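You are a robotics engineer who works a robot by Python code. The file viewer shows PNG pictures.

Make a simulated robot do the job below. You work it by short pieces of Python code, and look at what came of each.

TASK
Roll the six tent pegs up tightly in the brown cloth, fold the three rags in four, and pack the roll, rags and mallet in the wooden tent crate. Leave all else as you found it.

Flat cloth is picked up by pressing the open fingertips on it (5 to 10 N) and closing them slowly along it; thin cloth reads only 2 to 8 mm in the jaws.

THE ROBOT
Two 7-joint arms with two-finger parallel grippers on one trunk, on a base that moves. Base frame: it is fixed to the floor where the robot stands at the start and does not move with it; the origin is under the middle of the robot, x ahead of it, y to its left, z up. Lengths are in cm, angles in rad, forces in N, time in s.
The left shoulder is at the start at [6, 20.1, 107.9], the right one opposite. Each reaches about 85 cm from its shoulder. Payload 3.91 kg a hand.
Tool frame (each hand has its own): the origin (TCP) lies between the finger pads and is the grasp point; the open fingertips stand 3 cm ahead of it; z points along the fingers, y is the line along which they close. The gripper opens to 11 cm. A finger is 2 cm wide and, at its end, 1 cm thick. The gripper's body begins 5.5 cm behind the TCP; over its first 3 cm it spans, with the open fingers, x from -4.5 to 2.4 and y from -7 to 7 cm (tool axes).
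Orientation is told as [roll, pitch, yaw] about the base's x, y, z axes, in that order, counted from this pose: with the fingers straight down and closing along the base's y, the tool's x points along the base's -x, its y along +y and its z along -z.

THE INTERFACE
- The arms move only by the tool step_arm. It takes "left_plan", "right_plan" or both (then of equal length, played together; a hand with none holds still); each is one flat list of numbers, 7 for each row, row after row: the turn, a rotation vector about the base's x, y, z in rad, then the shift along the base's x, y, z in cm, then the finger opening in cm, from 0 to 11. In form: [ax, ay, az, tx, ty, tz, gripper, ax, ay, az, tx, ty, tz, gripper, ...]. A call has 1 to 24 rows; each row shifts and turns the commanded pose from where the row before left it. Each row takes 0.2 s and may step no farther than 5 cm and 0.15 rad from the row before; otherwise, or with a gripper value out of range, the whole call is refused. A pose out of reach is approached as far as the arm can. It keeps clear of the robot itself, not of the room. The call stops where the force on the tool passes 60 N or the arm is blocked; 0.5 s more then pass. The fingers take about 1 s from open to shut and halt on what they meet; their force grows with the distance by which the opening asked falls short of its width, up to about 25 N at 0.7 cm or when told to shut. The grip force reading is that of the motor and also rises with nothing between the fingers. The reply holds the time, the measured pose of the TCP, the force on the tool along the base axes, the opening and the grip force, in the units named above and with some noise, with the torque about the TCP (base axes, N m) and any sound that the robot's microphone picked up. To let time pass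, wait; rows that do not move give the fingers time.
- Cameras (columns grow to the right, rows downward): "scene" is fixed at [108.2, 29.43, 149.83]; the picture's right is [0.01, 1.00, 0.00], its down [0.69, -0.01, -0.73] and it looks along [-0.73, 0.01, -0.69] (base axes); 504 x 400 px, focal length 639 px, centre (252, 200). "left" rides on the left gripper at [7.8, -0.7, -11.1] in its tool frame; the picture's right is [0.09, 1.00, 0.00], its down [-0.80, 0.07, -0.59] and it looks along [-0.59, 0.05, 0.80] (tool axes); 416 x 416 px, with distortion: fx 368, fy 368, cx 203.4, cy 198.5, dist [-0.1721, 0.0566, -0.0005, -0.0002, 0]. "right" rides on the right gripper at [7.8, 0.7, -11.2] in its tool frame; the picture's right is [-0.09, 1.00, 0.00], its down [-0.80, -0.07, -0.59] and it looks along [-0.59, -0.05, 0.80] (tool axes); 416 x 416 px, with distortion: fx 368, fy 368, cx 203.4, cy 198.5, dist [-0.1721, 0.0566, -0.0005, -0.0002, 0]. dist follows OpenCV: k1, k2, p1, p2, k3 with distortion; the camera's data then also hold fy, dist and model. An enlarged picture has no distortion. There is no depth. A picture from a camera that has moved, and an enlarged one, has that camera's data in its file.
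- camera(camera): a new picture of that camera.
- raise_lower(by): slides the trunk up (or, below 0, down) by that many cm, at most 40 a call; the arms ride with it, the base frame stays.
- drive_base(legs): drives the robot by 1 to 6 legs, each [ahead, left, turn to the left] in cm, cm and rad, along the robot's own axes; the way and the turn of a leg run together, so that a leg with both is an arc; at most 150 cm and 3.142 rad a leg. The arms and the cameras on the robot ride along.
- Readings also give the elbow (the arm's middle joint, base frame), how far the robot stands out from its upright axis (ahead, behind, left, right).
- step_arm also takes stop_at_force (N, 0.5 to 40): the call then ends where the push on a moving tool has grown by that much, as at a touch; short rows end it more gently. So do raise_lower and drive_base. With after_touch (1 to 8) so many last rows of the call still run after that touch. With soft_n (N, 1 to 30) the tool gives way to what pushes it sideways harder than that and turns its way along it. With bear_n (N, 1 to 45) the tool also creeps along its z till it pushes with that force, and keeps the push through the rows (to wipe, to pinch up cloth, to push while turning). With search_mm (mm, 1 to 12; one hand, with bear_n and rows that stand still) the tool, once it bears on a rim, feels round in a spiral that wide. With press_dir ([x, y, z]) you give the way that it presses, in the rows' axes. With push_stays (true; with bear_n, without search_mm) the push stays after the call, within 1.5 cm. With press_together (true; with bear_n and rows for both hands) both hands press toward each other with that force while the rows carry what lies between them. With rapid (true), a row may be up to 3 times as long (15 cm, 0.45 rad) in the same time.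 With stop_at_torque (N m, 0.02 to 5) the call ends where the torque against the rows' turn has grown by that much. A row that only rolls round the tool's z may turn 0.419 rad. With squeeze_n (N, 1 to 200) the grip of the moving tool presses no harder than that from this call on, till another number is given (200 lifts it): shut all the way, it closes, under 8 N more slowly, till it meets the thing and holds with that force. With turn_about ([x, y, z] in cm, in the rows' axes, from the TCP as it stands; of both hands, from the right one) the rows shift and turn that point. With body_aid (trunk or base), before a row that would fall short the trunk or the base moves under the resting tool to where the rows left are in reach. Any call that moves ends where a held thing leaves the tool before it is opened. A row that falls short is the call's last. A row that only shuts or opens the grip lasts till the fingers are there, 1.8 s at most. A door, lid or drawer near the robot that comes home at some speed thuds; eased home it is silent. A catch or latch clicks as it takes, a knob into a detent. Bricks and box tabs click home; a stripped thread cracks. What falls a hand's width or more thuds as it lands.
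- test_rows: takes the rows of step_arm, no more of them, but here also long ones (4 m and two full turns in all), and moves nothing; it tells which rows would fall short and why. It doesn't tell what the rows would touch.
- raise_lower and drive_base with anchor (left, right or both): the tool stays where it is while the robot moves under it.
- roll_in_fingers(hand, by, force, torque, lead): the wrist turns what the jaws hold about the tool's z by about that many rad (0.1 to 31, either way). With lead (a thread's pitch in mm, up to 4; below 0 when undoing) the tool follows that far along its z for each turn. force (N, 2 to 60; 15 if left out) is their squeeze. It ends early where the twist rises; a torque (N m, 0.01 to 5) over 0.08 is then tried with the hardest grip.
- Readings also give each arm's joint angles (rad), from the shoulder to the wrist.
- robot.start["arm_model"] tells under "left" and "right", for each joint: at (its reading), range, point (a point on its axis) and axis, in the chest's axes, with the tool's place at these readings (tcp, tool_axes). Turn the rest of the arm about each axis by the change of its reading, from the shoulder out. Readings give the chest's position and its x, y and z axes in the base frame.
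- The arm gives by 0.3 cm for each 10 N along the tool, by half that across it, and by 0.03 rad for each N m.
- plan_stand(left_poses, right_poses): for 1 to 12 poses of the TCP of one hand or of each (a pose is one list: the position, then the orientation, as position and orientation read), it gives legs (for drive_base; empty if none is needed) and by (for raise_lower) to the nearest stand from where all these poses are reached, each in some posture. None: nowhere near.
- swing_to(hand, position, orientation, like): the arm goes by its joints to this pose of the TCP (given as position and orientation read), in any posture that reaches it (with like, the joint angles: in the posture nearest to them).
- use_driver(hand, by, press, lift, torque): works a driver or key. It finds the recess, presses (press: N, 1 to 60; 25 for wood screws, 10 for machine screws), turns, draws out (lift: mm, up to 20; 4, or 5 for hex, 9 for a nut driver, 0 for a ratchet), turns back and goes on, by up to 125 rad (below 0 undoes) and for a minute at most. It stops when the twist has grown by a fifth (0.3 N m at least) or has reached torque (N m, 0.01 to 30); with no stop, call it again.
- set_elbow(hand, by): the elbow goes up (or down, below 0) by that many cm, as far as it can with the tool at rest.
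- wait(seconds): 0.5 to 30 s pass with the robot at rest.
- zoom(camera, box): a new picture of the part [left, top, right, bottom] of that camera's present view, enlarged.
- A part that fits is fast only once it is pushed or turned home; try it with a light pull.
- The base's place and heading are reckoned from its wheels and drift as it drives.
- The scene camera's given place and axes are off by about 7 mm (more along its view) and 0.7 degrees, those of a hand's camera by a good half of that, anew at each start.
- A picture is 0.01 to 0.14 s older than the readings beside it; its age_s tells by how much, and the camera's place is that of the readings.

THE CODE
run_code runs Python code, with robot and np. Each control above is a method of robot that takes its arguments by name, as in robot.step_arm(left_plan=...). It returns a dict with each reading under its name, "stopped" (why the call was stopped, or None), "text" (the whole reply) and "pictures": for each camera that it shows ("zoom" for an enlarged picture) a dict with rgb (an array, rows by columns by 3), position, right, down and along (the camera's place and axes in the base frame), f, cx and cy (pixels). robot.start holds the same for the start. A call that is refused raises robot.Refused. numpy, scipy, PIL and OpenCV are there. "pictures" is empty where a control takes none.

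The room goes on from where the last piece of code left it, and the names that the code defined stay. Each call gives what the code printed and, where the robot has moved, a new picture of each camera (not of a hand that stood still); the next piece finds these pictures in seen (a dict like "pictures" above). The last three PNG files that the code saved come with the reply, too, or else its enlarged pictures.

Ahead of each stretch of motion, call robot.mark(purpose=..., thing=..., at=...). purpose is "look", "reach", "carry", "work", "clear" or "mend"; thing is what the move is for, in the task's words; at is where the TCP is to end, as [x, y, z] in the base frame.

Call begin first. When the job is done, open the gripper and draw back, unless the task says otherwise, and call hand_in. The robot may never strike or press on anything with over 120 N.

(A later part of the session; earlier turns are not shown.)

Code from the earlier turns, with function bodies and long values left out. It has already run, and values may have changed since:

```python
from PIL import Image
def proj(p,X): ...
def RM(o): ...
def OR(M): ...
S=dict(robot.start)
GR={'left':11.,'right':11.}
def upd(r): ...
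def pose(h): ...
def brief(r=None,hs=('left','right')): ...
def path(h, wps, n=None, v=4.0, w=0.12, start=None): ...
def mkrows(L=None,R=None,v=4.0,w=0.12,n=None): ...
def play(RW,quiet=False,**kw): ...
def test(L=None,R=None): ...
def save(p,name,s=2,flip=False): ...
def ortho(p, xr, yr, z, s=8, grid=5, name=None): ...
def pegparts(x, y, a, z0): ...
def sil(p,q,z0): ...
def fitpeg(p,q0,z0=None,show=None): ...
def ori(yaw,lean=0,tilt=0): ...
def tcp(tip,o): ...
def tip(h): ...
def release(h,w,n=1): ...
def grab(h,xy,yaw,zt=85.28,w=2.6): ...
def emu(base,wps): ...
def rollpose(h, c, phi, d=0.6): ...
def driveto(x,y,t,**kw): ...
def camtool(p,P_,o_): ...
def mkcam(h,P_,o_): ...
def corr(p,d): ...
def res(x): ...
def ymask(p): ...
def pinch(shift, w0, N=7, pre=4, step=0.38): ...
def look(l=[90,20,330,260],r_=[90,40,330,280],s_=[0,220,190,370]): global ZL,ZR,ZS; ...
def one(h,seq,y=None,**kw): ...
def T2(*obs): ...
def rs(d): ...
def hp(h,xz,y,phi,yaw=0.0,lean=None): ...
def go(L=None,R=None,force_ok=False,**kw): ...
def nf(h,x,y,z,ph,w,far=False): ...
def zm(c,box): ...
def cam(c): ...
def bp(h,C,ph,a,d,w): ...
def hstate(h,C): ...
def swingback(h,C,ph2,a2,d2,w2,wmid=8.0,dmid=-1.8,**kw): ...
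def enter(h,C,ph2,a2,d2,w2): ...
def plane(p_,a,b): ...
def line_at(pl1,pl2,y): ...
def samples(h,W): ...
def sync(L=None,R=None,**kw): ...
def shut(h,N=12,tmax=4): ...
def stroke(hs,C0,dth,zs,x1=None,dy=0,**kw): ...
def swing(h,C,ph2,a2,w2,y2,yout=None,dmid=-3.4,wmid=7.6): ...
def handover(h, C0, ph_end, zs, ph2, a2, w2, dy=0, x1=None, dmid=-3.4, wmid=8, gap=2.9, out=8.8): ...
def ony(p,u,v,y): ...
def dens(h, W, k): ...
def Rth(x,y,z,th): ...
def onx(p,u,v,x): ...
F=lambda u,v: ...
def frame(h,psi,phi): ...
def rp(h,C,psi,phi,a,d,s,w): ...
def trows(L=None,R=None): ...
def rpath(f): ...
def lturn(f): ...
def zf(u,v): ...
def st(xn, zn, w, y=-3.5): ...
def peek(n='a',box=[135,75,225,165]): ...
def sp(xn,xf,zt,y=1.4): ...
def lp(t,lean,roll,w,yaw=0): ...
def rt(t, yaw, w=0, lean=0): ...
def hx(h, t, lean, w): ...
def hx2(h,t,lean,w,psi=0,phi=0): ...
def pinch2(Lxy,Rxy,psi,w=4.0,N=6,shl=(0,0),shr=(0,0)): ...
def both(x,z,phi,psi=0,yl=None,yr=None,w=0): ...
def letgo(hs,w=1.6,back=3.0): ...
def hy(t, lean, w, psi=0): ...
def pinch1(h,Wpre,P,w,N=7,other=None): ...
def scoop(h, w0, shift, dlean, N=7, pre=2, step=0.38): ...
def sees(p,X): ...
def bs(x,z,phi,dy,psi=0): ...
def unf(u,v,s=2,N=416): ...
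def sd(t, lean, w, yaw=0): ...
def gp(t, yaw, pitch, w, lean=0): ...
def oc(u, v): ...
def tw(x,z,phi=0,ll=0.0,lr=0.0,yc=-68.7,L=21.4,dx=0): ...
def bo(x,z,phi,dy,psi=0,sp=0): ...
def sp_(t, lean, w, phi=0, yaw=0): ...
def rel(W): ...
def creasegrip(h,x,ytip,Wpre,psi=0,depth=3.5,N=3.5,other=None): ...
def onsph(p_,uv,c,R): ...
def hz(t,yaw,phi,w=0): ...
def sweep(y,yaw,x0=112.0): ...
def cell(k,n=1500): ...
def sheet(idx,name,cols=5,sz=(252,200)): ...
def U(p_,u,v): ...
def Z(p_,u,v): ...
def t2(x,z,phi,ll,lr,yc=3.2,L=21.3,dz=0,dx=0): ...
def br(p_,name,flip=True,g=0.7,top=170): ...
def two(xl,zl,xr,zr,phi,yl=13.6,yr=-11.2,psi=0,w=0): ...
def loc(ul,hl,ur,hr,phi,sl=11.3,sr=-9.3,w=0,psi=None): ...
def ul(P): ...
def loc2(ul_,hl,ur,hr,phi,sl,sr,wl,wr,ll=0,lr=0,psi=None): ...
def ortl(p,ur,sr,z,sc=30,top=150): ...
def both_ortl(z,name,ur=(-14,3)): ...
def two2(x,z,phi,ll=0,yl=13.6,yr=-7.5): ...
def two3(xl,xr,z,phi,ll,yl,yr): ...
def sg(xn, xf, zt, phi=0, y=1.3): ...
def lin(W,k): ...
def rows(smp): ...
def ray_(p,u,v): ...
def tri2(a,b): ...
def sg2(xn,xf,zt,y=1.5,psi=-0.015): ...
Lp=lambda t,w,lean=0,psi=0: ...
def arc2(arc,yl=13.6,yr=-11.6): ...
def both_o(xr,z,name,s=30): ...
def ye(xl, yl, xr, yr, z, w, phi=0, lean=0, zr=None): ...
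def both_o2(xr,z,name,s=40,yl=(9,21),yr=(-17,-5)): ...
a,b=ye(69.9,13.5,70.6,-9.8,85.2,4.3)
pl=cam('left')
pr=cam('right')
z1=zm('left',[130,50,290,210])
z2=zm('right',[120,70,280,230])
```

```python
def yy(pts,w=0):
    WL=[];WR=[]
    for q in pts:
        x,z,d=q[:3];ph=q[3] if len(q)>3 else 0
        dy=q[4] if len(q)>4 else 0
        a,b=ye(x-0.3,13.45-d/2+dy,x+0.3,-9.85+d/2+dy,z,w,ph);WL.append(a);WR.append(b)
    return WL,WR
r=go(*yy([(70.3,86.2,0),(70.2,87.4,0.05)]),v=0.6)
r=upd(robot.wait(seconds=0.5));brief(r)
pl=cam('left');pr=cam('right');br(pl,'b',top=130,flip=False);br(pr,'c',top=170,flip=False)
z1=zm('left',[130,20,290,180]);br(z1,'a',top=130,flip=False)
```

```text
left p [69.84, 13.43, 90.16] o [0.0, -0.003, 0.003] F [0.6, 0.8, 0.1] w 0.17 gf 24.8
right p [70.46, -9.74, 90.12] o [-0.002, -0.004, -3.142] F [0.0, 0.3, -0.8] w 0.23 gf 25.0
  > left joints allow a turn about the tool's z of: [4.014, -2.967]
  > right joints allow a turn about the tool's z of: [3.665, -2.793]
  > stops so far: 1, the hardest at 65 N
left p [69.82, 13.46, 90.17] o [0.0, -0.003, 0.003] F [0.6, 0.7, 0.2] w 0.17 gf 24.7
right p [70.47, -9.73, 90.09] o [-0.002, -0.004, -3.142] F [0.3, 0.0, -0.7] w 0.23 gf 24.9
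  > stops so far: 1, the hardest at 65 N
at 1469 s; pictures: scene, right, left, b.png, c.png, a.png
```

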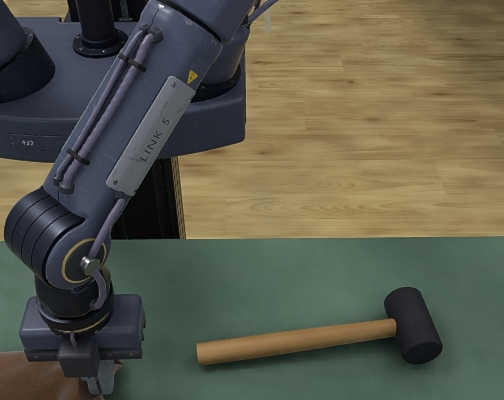

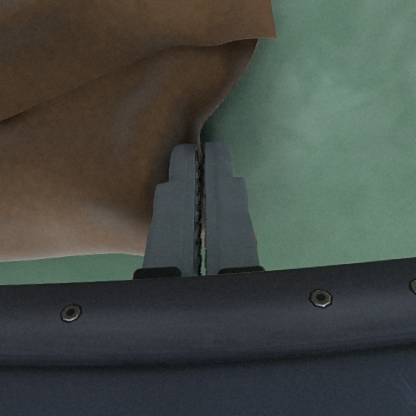

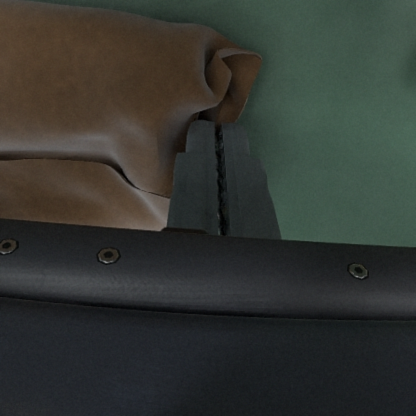

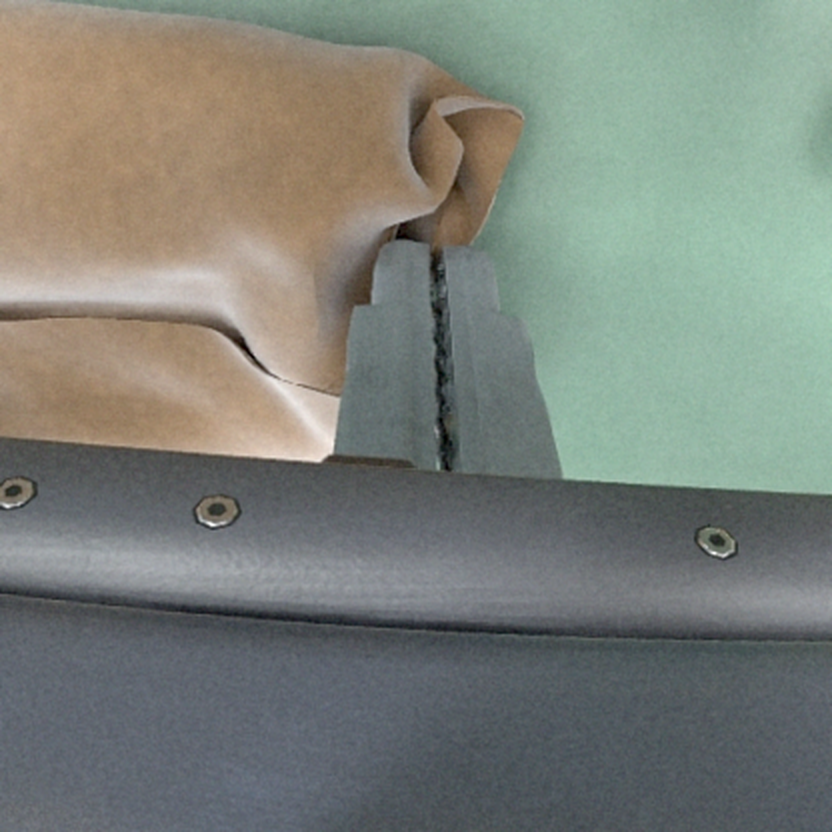

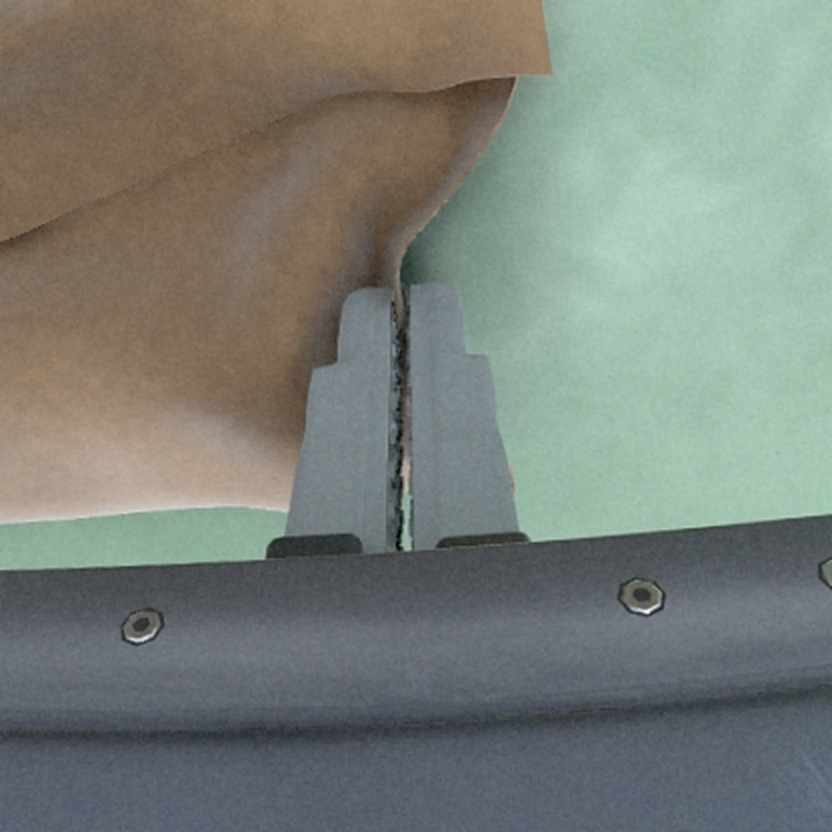

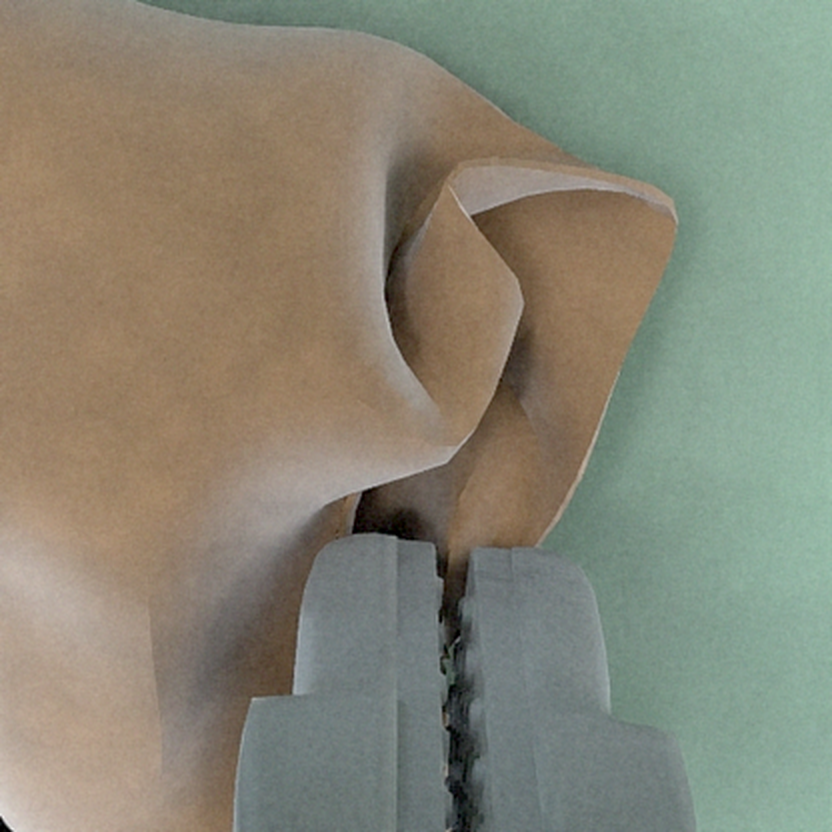

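```python
robot.mark(purpose='mend',thing='brown cloth (left end of the pocket)',at=[69.9,13,88.2])
r=go(L=[hy((69.9,13.9,85.9),0,0)],v=0.7,quiet=True)
r=play({'left':[[0,0,0,0,0.45,0,0.9],[0,0,0,0,0.45,0,1.8],[0,0,0,0,0.5,0.1,2.8],[0,0,0,0,0.6,0.4,3.6],[0,0,0,0,0.6,1.2,4.2],[0,0,0,0,0.3,1.6,4.4]]},squeeze_n=200)
pl=cam('left');br(pl,'b',top=130,flip=False)
z1=zm('left',[110,10,290,190]);br(z1,'a',top=130,flip=False)
ortho(pl,(62,78),(7,21),86,s=50,grid=1,name='c');print(tip('left'))
```

```text
left p [69.85, 16.77, 92.22] o [0.002, 0.0, -0.003] F [0.8, 0.8, 0.1] w 4.52 gf 0.1
  > left joints allow a turn about the tool's z of: [3.84, -3.142]
  > stops so far: 1, the hardest at 65 N
[69.85  16.776 89.22 ]
at 1472 s; pictures: scene, left, b.png, a.png, c.png
```

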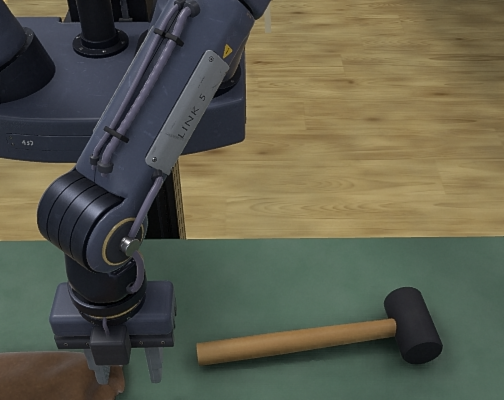

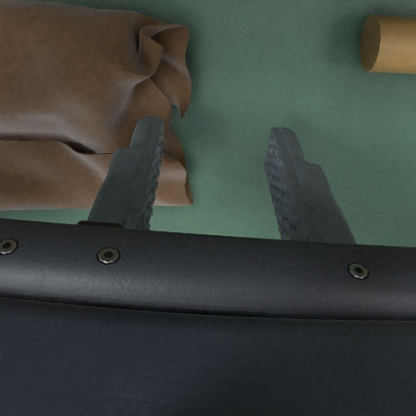

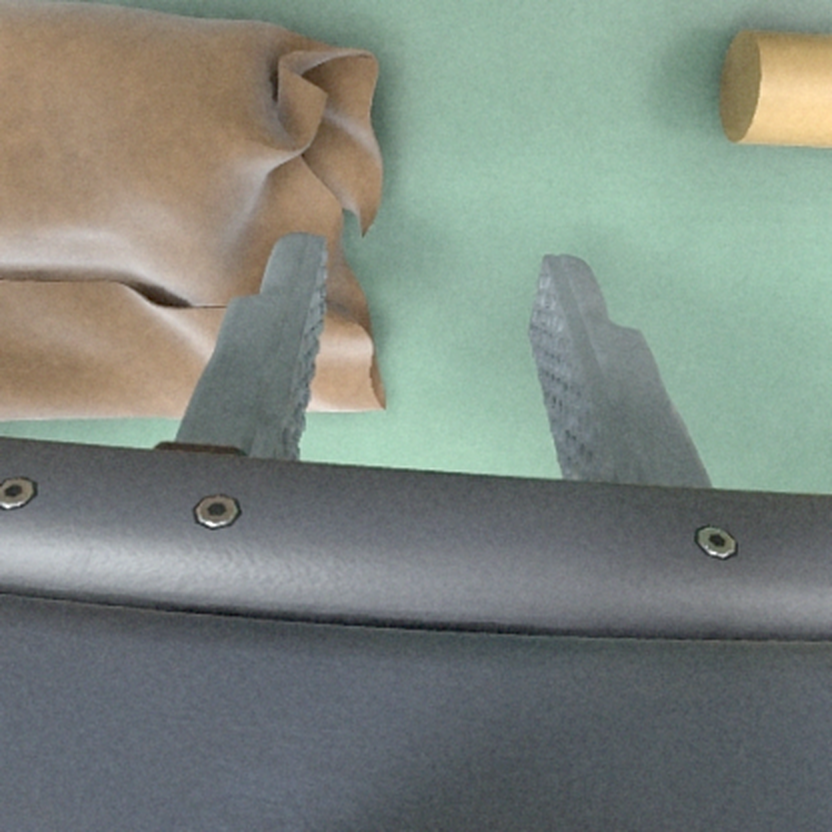

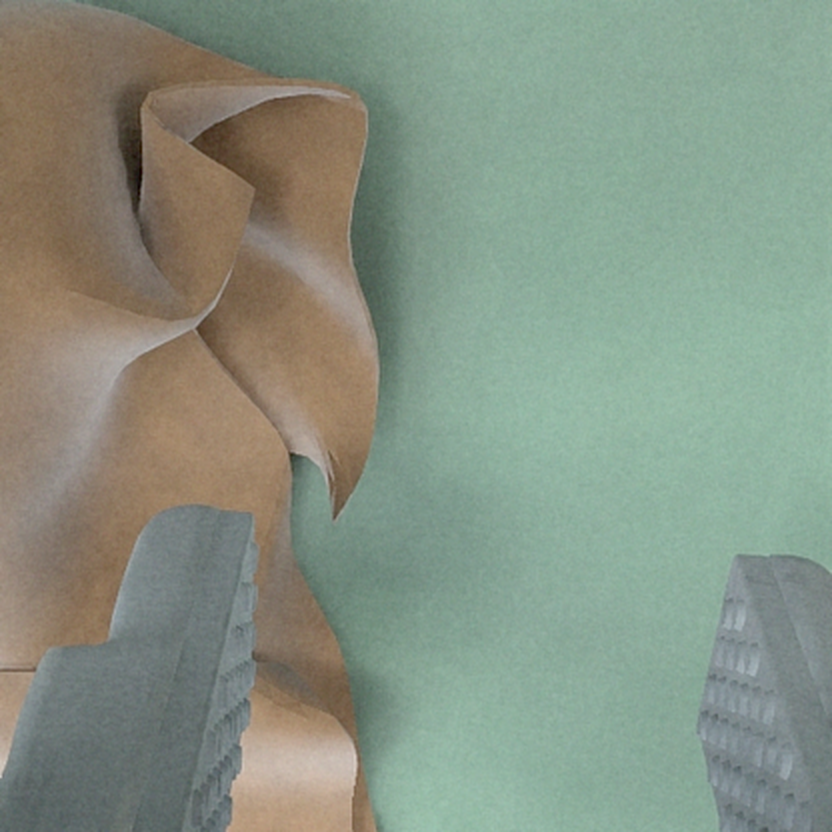

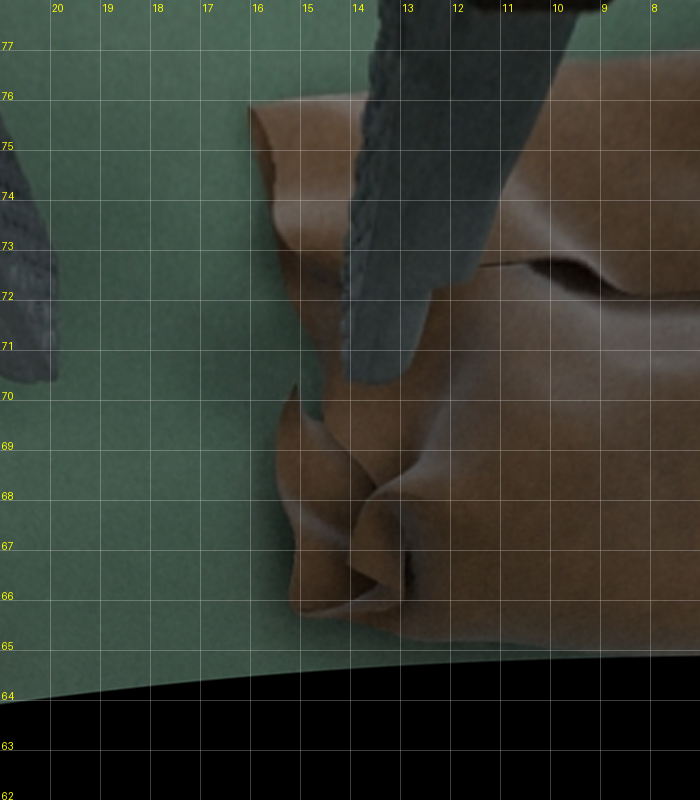

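```python
zs=zm('scene',[70,335,150,400]);br(zs,'a',flip=False,top=170)
print(zs['rgb'].shape,zs['position'])
im=ortho(zs,(63,73),(8,19),86,s=70,grid=1);Image.fromarray((255*np.clip(np.array(im)/170,0,1)**0.8).astype('u1')).save('b.png')
im=ortho(z1,(63,73),(8,19),86,s=70,grid=1);Image.fromarray((255*np.clip(np.array(im)/120,0,1)**0.8).astype('u1')).save('c.png')
```

```text
(400, 504, 3) [108.358  29.557 150.664]
at 1472 s; pictures: a.png, b.png, c.png
```

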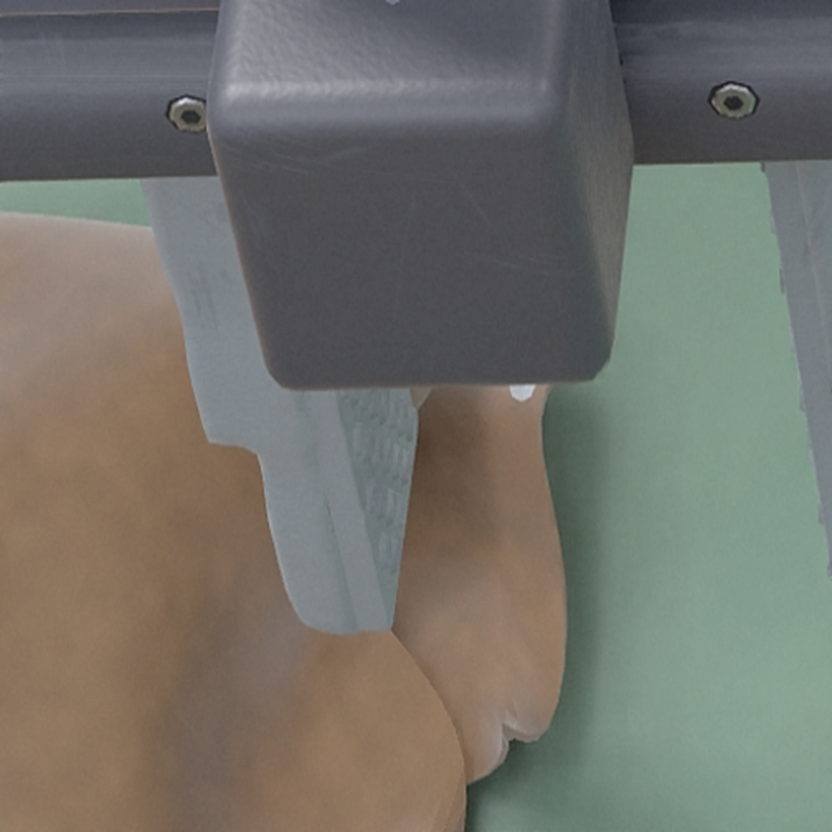

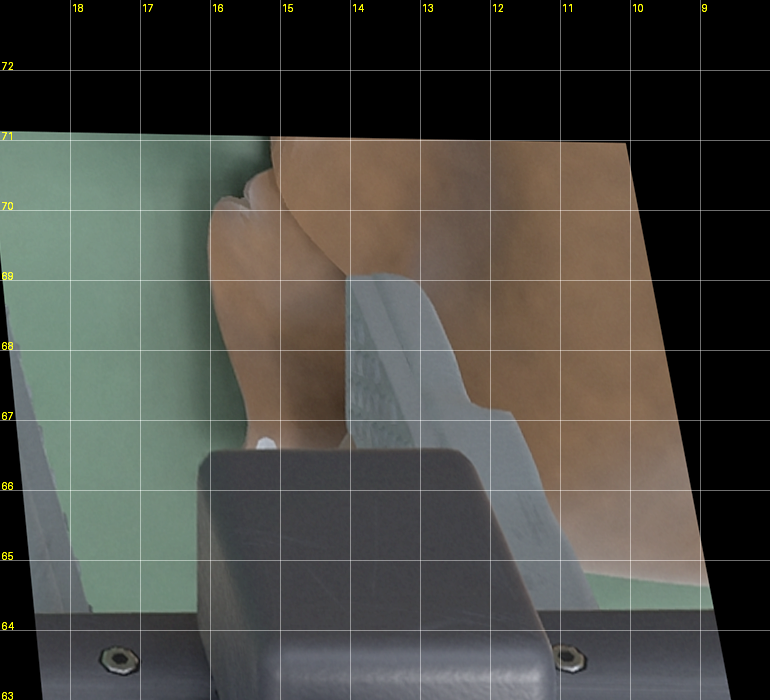

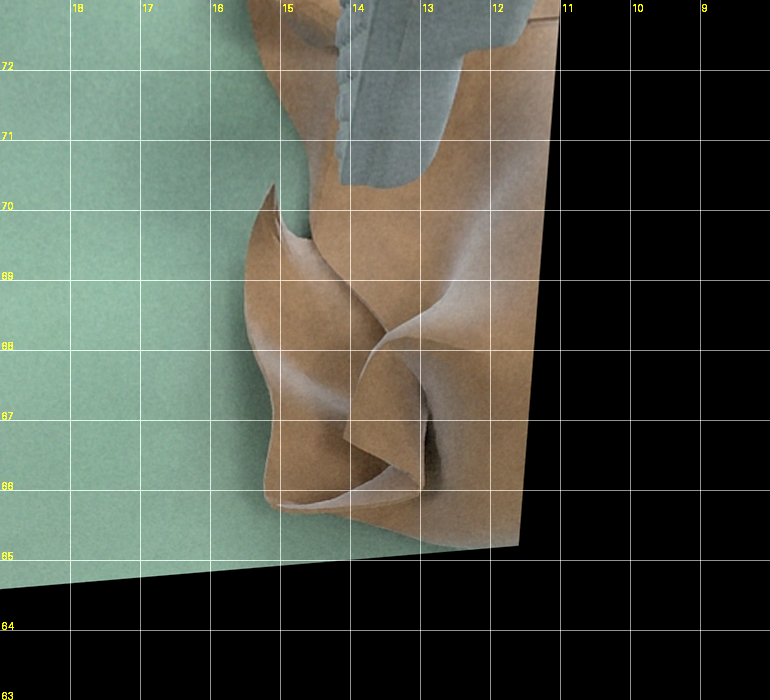

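```python
def ly(xi,yi,z,w,psi,lean=0):
    c=np.array([xi-w/2*np.sin(psi),yi+w/2*np.cos(psi),z])
    return hy(c,lean,w,psi)
r=go(L=[ly(70.85,11.6,88.6,4.9,0.2),ly(70.85,11.6,86.3,4.9,0.2)],v=1.0,quiet=True)
r=go(L=[ly(70.85,11.6,85.3,4.9,0.2)],v=0.3,stop_at_force=3)
pl=cam('left');br(pl,'b',top=130,flip=False)
z1=zm('left',[120,30,310,220]);br(z1,'a',top=130,flip=False)
im=ortho(pl,(63,76),(7,20),85.8,s=60,grid=1);Image.fromarray((255*np.clip(np.array(im)/120,0,1)**0.8).astype('u1')).save('c.png');print(tip('left'))
```

```text
left p [70.35, 13.94, 88.33] o [0.0, -0.003, 0.199] F [0.9, 0.9, 1.4] w 4.81 gf 0.0
  > left joints allow a turn about the tool's z of: [4.189, -2.793]
  > stops so far: 1, the hardest at 65 N
[70.359 13.942 85.33 ]
at 1474 s; pictures: scene, left, b.png, a.png, c.png
```

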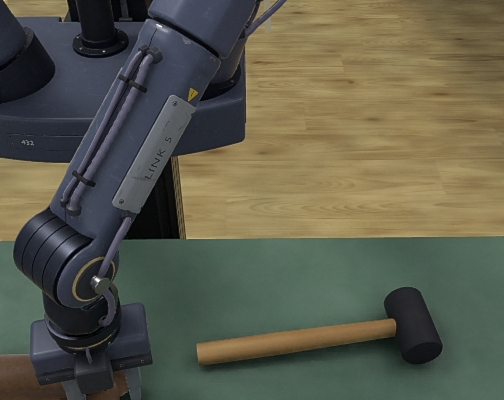

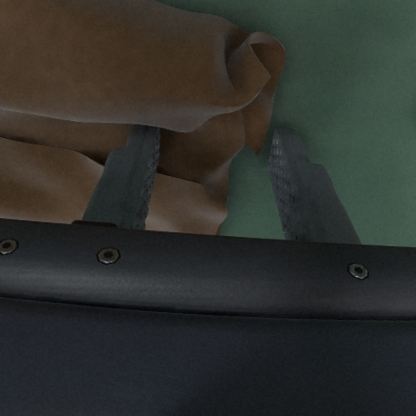

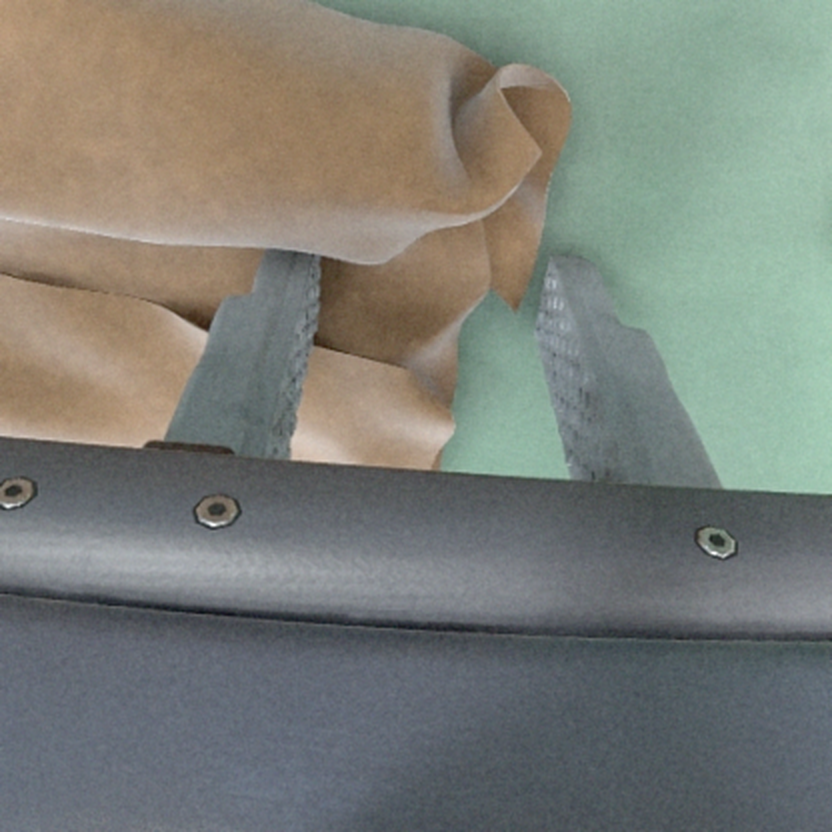

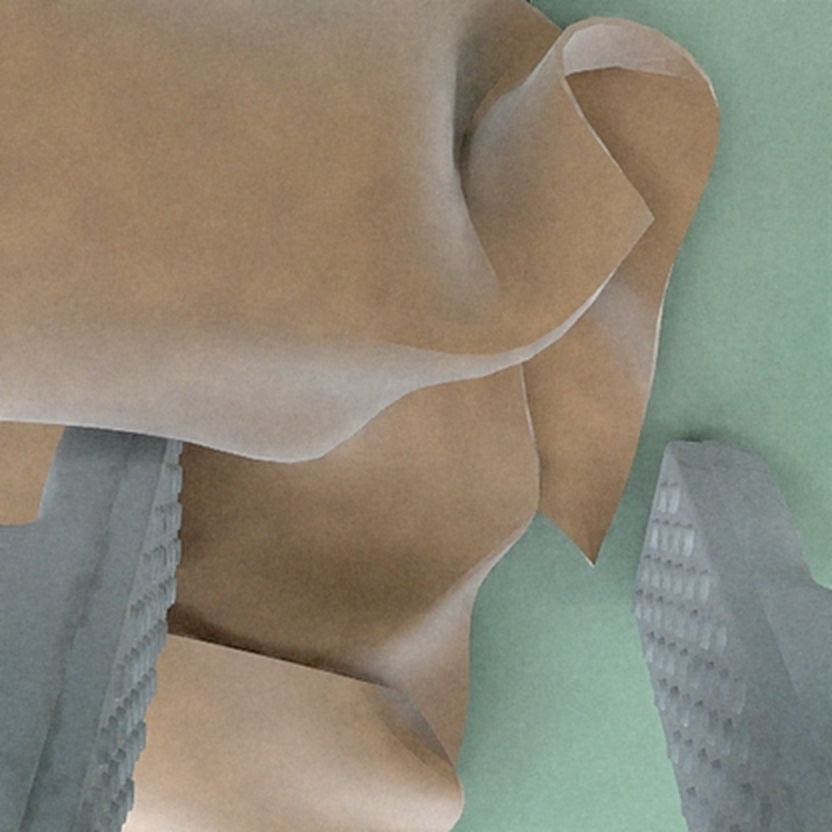

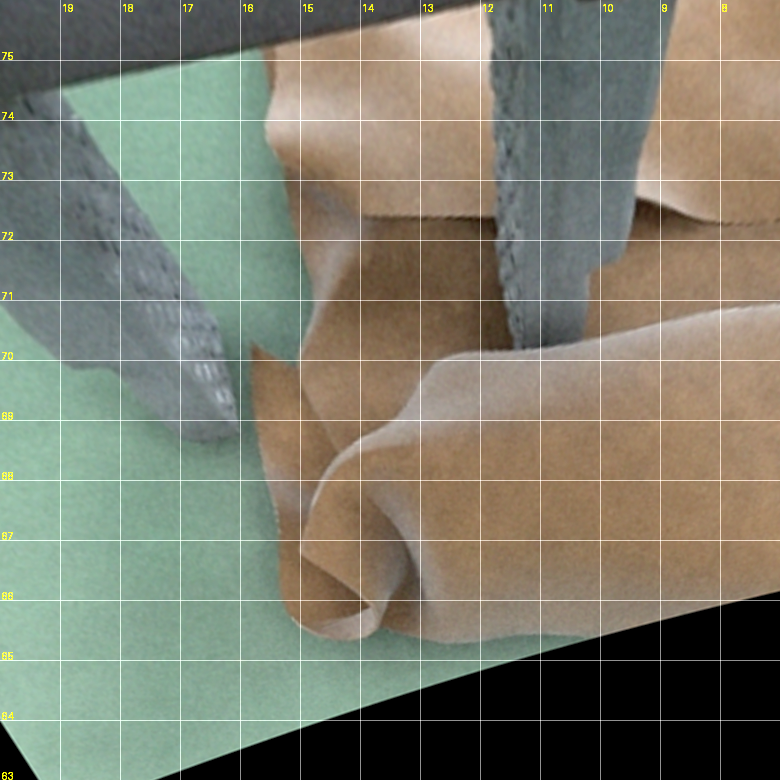

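```python
r=pinch({'left':(0.25,-2.2)},4.8,N=6,pre=3)
if S['left_grasp_force']<15: r=play({'left':[[0]*7]},squeeze_n=20)
pl=cam('left');z1=zm('left',[120,30,310,220]);br(z1,'a',top=130,flip=False)
print(tip('left'),tip('right'))
p0,o0=pose('left')
r=go(L=[(p0+[0,0,2.1],o0,0)],v=0.6)
pl=cam('left');br(pl,'b',top=130,flip=False);z1=zm('left',[120,10,310,200]);br(z1,'c',top=130,flip=False)
```

```text
left p [70.67, 11.91, 88.18] o [-0.003, -0.005, 0.195] F [1.3, 2.4, 6.4] w 0.26 gf 12.4
  > left joints allow a turn about the tool's z of: [4.189, -2.618]
  > stops so far: 1, the hardest at 65 N
left p [70.65, 11.88, 88.19] o [-0.003, -0.005, 0.204] F [1.3, 2.1, 4.7] w 0.26 gf 24.6
  > left joints allow a turn about the tool's z of: [4.189, -2.618]
  > stops so far: 1, the hardest at 65 N
[70.667 11.874 85.19 ] [70.448 -9.784 87.11 ]
left p [70.65, 11.85, 90.09] o [-0.003, -0.005, 0.204] F [0.8, 0.7, -0.5] w 0.26 gf 25.2
  > left joints allow a turn about the tool's z of: [4.189, -2.618]
  > stops so far: 1, the hardest at 65 N
at 1480 s; pictures: scene, left, a.png, b.png, c.png
```

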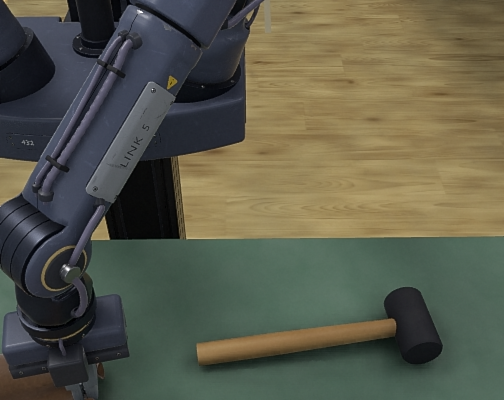

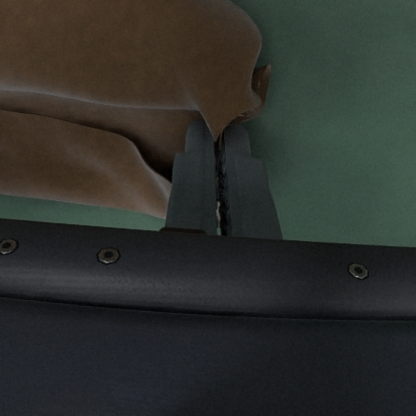

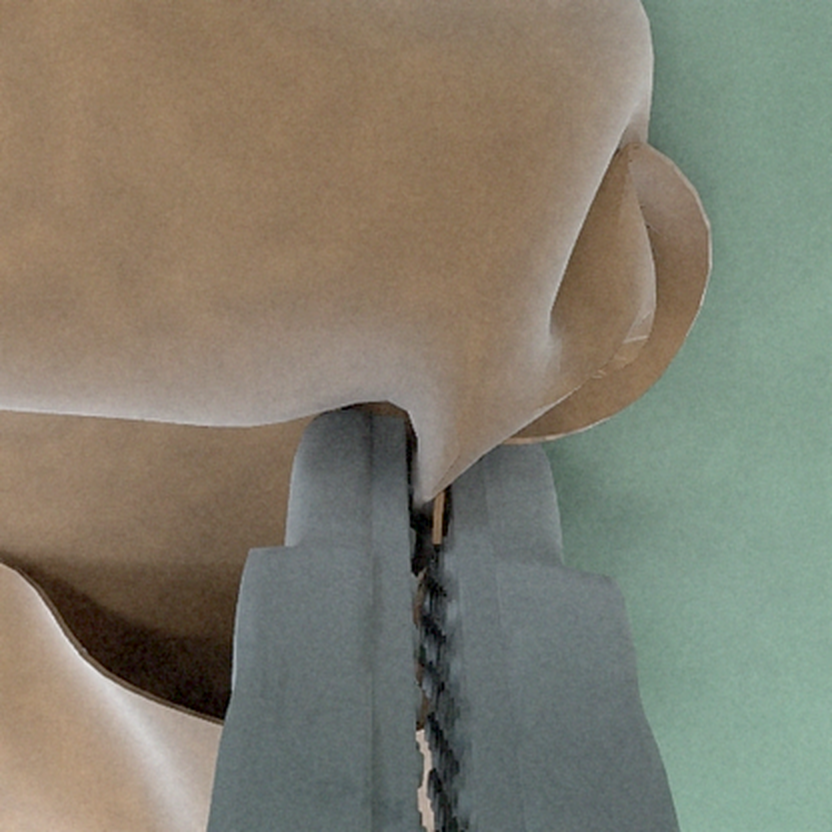

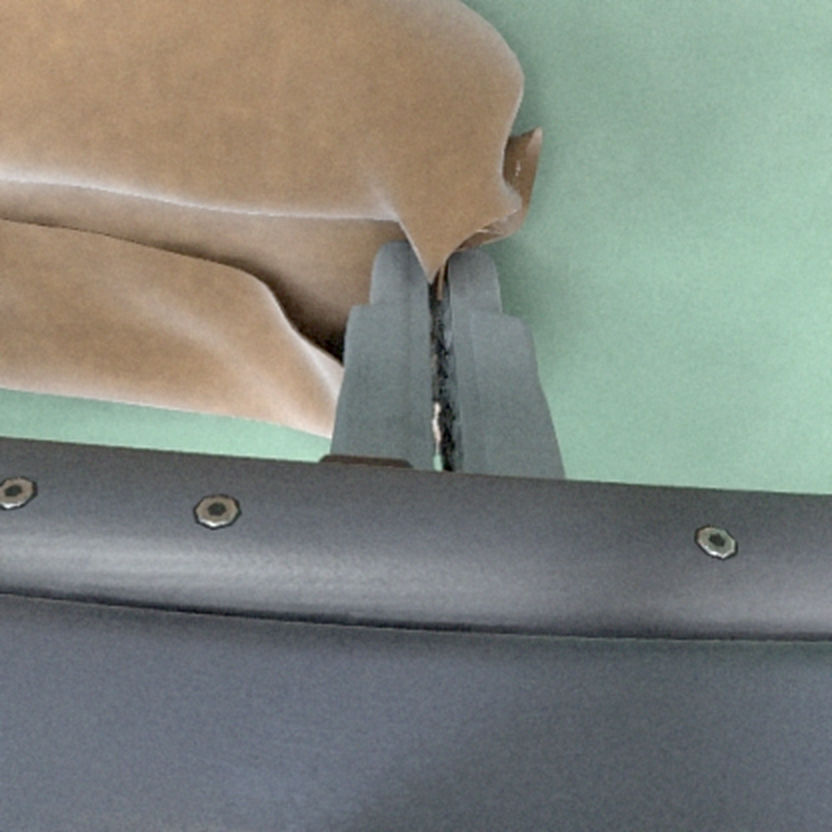

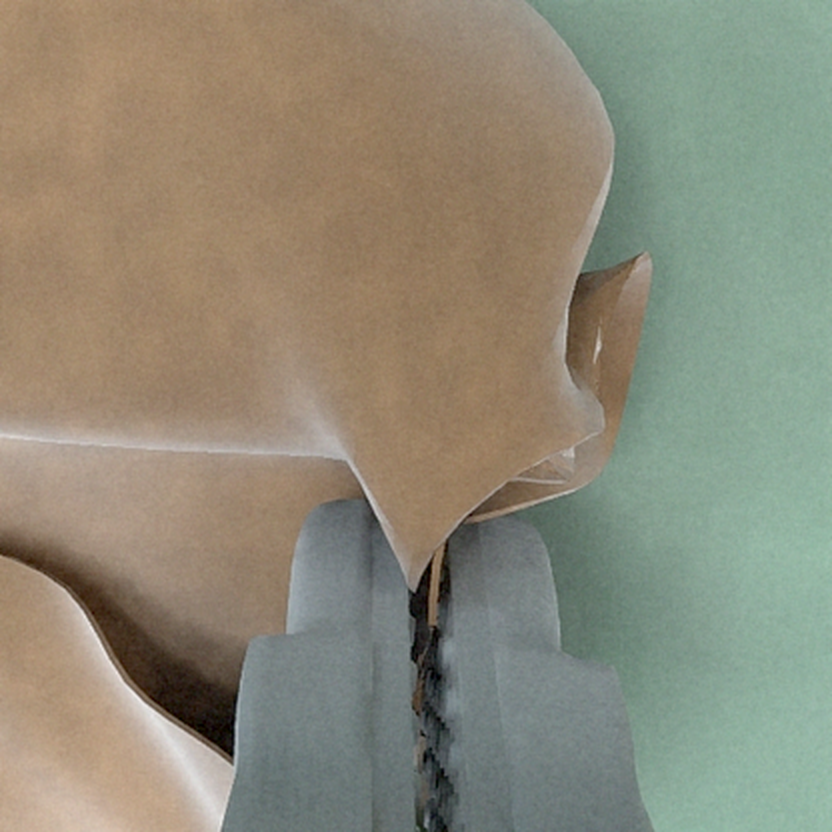

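```python
robot.mark(purpose='work',thing='brown cloth round the tent pegs',at=[67,-9.7,96])
def mv(steps,k=2,**kw):
    # steps: (dx,dz,d) ; d>0 brings the hands together
    L=[];R=[]
    for st in steps:
        dx,dz,d=st[:3];dy=st[3] if len(st)>3 else 0
        for i in range(k):
            L.append([0,0,0,dx/k,(dy-d/2)/k,dz/k,GR['left']]);R.append([0,0,0,dx/k,(dy+d/2)/k,dz/k,GR['right']])
    return play({'left':L,'right':R},**kw)
r=mv([(-0.4,1.2,0.05),(-0.9,1.2,0.1),(-1.1,1.1,0.1)],k=3)
r=upd(robot.wait(seconds=0.5));brief(r)
pl=cam('left');pr=cam('right');br(pl,'b',top=130,flip=False);br(pr,'c',top=170,flip=False)
zs=zm('scene',[0,300,150,400]);br(zs,'a',flip=False,top=170)
```

```text
left p [68.17, 11.64, 93.53] o [-0.003, -0.005, 0.204] F [0.7, 0.5, -0.4] w 0.26 gf 25.0
right p [68.03, -9.6, 93.59] o [-0.004, -0.002, -3.14] F [0.1, 0.5, -0.7] w 0.23 gf 25.2
  > left joints allow a turn about the tool's z of: [4.189, -2.618]
  > right joints allow a turn about the tool's z of: [3.665, -2.793]
  > stops so far: 1, the hardest at 65 N
left p [68.2, 11.65, 93.51] o [-0.003, -0.005, 0.204] F [0.7, 0.6, -0.4] w 0.26 gf 24.8
right p [68.06, -9.59, 93.59] o [-0.002, -0.004, -3.142] F [0.2, 0.4, -1.0] w 0.23 gf 25.1
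  > stops so far: 1, the hardest at 65 N
at 1483 s; pictures: scene, right, left, b.png, c.png, a.png
```

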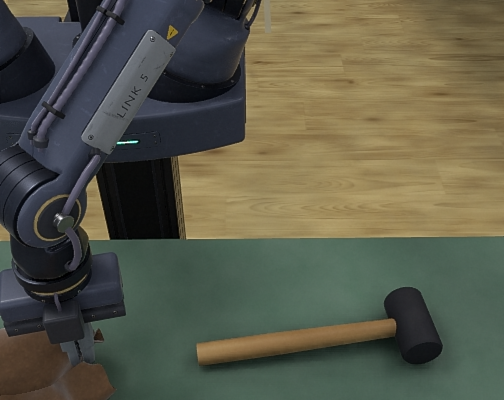

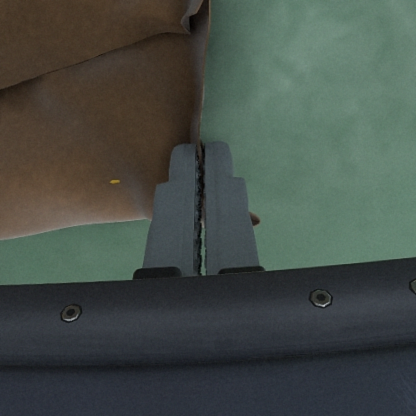

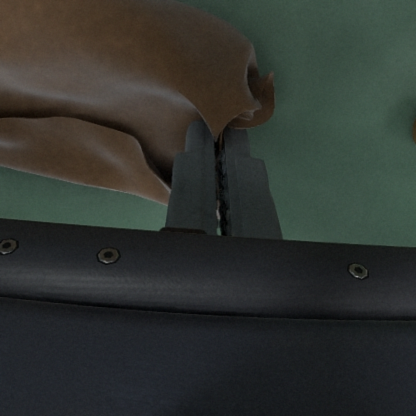

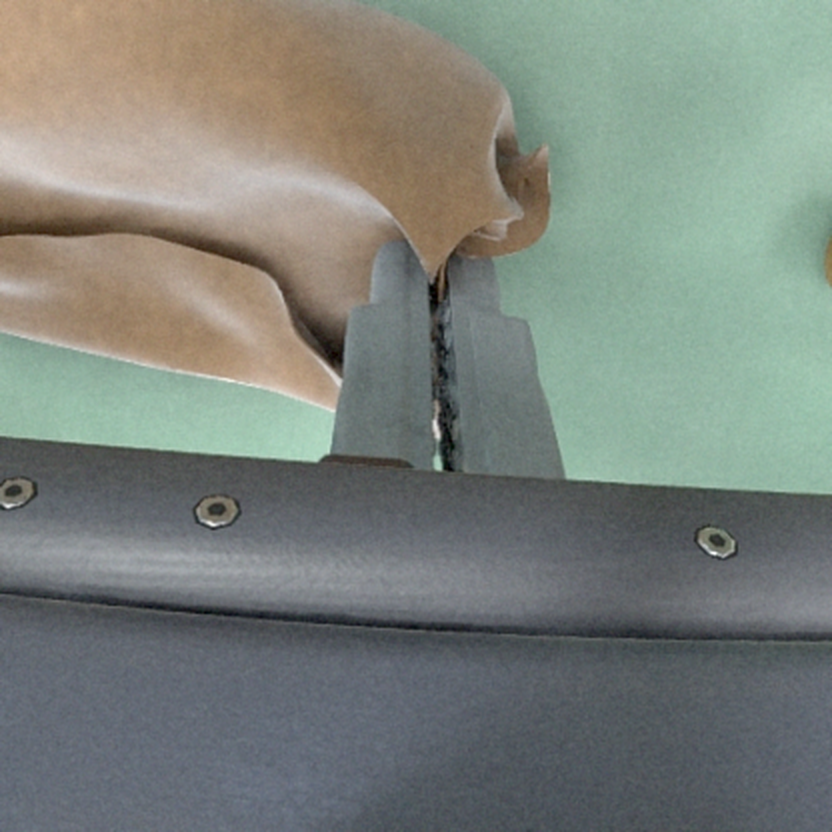

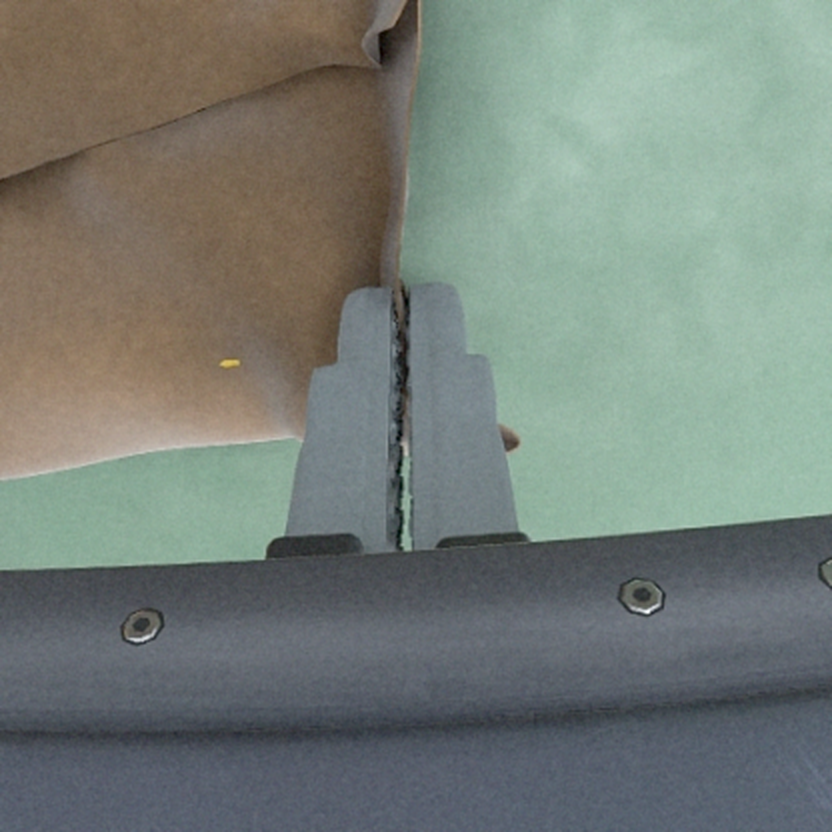

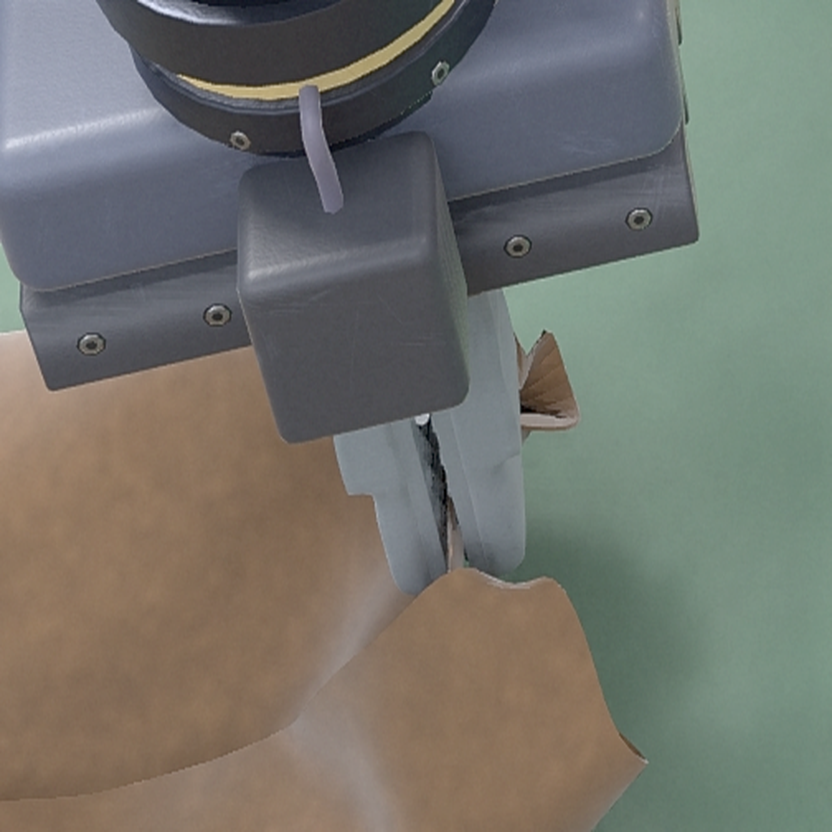

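```python
r=mv([(-0.7,1.2,0.05),(-0.3,1.3,0.05),(0,1.2,0)],k=3)
r=upd(robot.wait(seconds=0.5));brief(r)
pl=cam('left');pr=cam('right');br(pl,'b',top=130,flip=False);br(pr,'c',top=170,flip=False)
zs=zm('scene',[0,280,150,400]);br(zs,'a',flip=False,top=170)
```

```text
left p [67.19, 11.61, 97.24] o [-0.003, -0.005, 0.204] F [0.5, 0.6, -0.4] w 0.26 gf 24.5
right p [67.09, -9.53, 97.32] o [-0.002, -0.004, -3.142] F [0.0, -0.1, -0.8] w 0.23 gf 25.2
  > left joints allow a turn about the tool's z of: [4.189, -2.618]
  > right joints allow a turn about the tool's z of: [3.665, -2.793]
  > stops so far: 1, the hardest at 65 N
left p [67.19, 11.61, 97.23] o [-0.003, -0.005, 0.204] F [0.5, 0.7, -0.4] w 0.26 gf 25.6
right p [67.08, -9.53, 97.32] o [-0.002, -0.004, -3.142] F [0.0, 0.0, -1.0] w 0.23 gf 24.5
  > stops so far: 1, the hardest at 65 N
at 1486 s; pictures: scene, right, left, b.png, c.png, a.png
```

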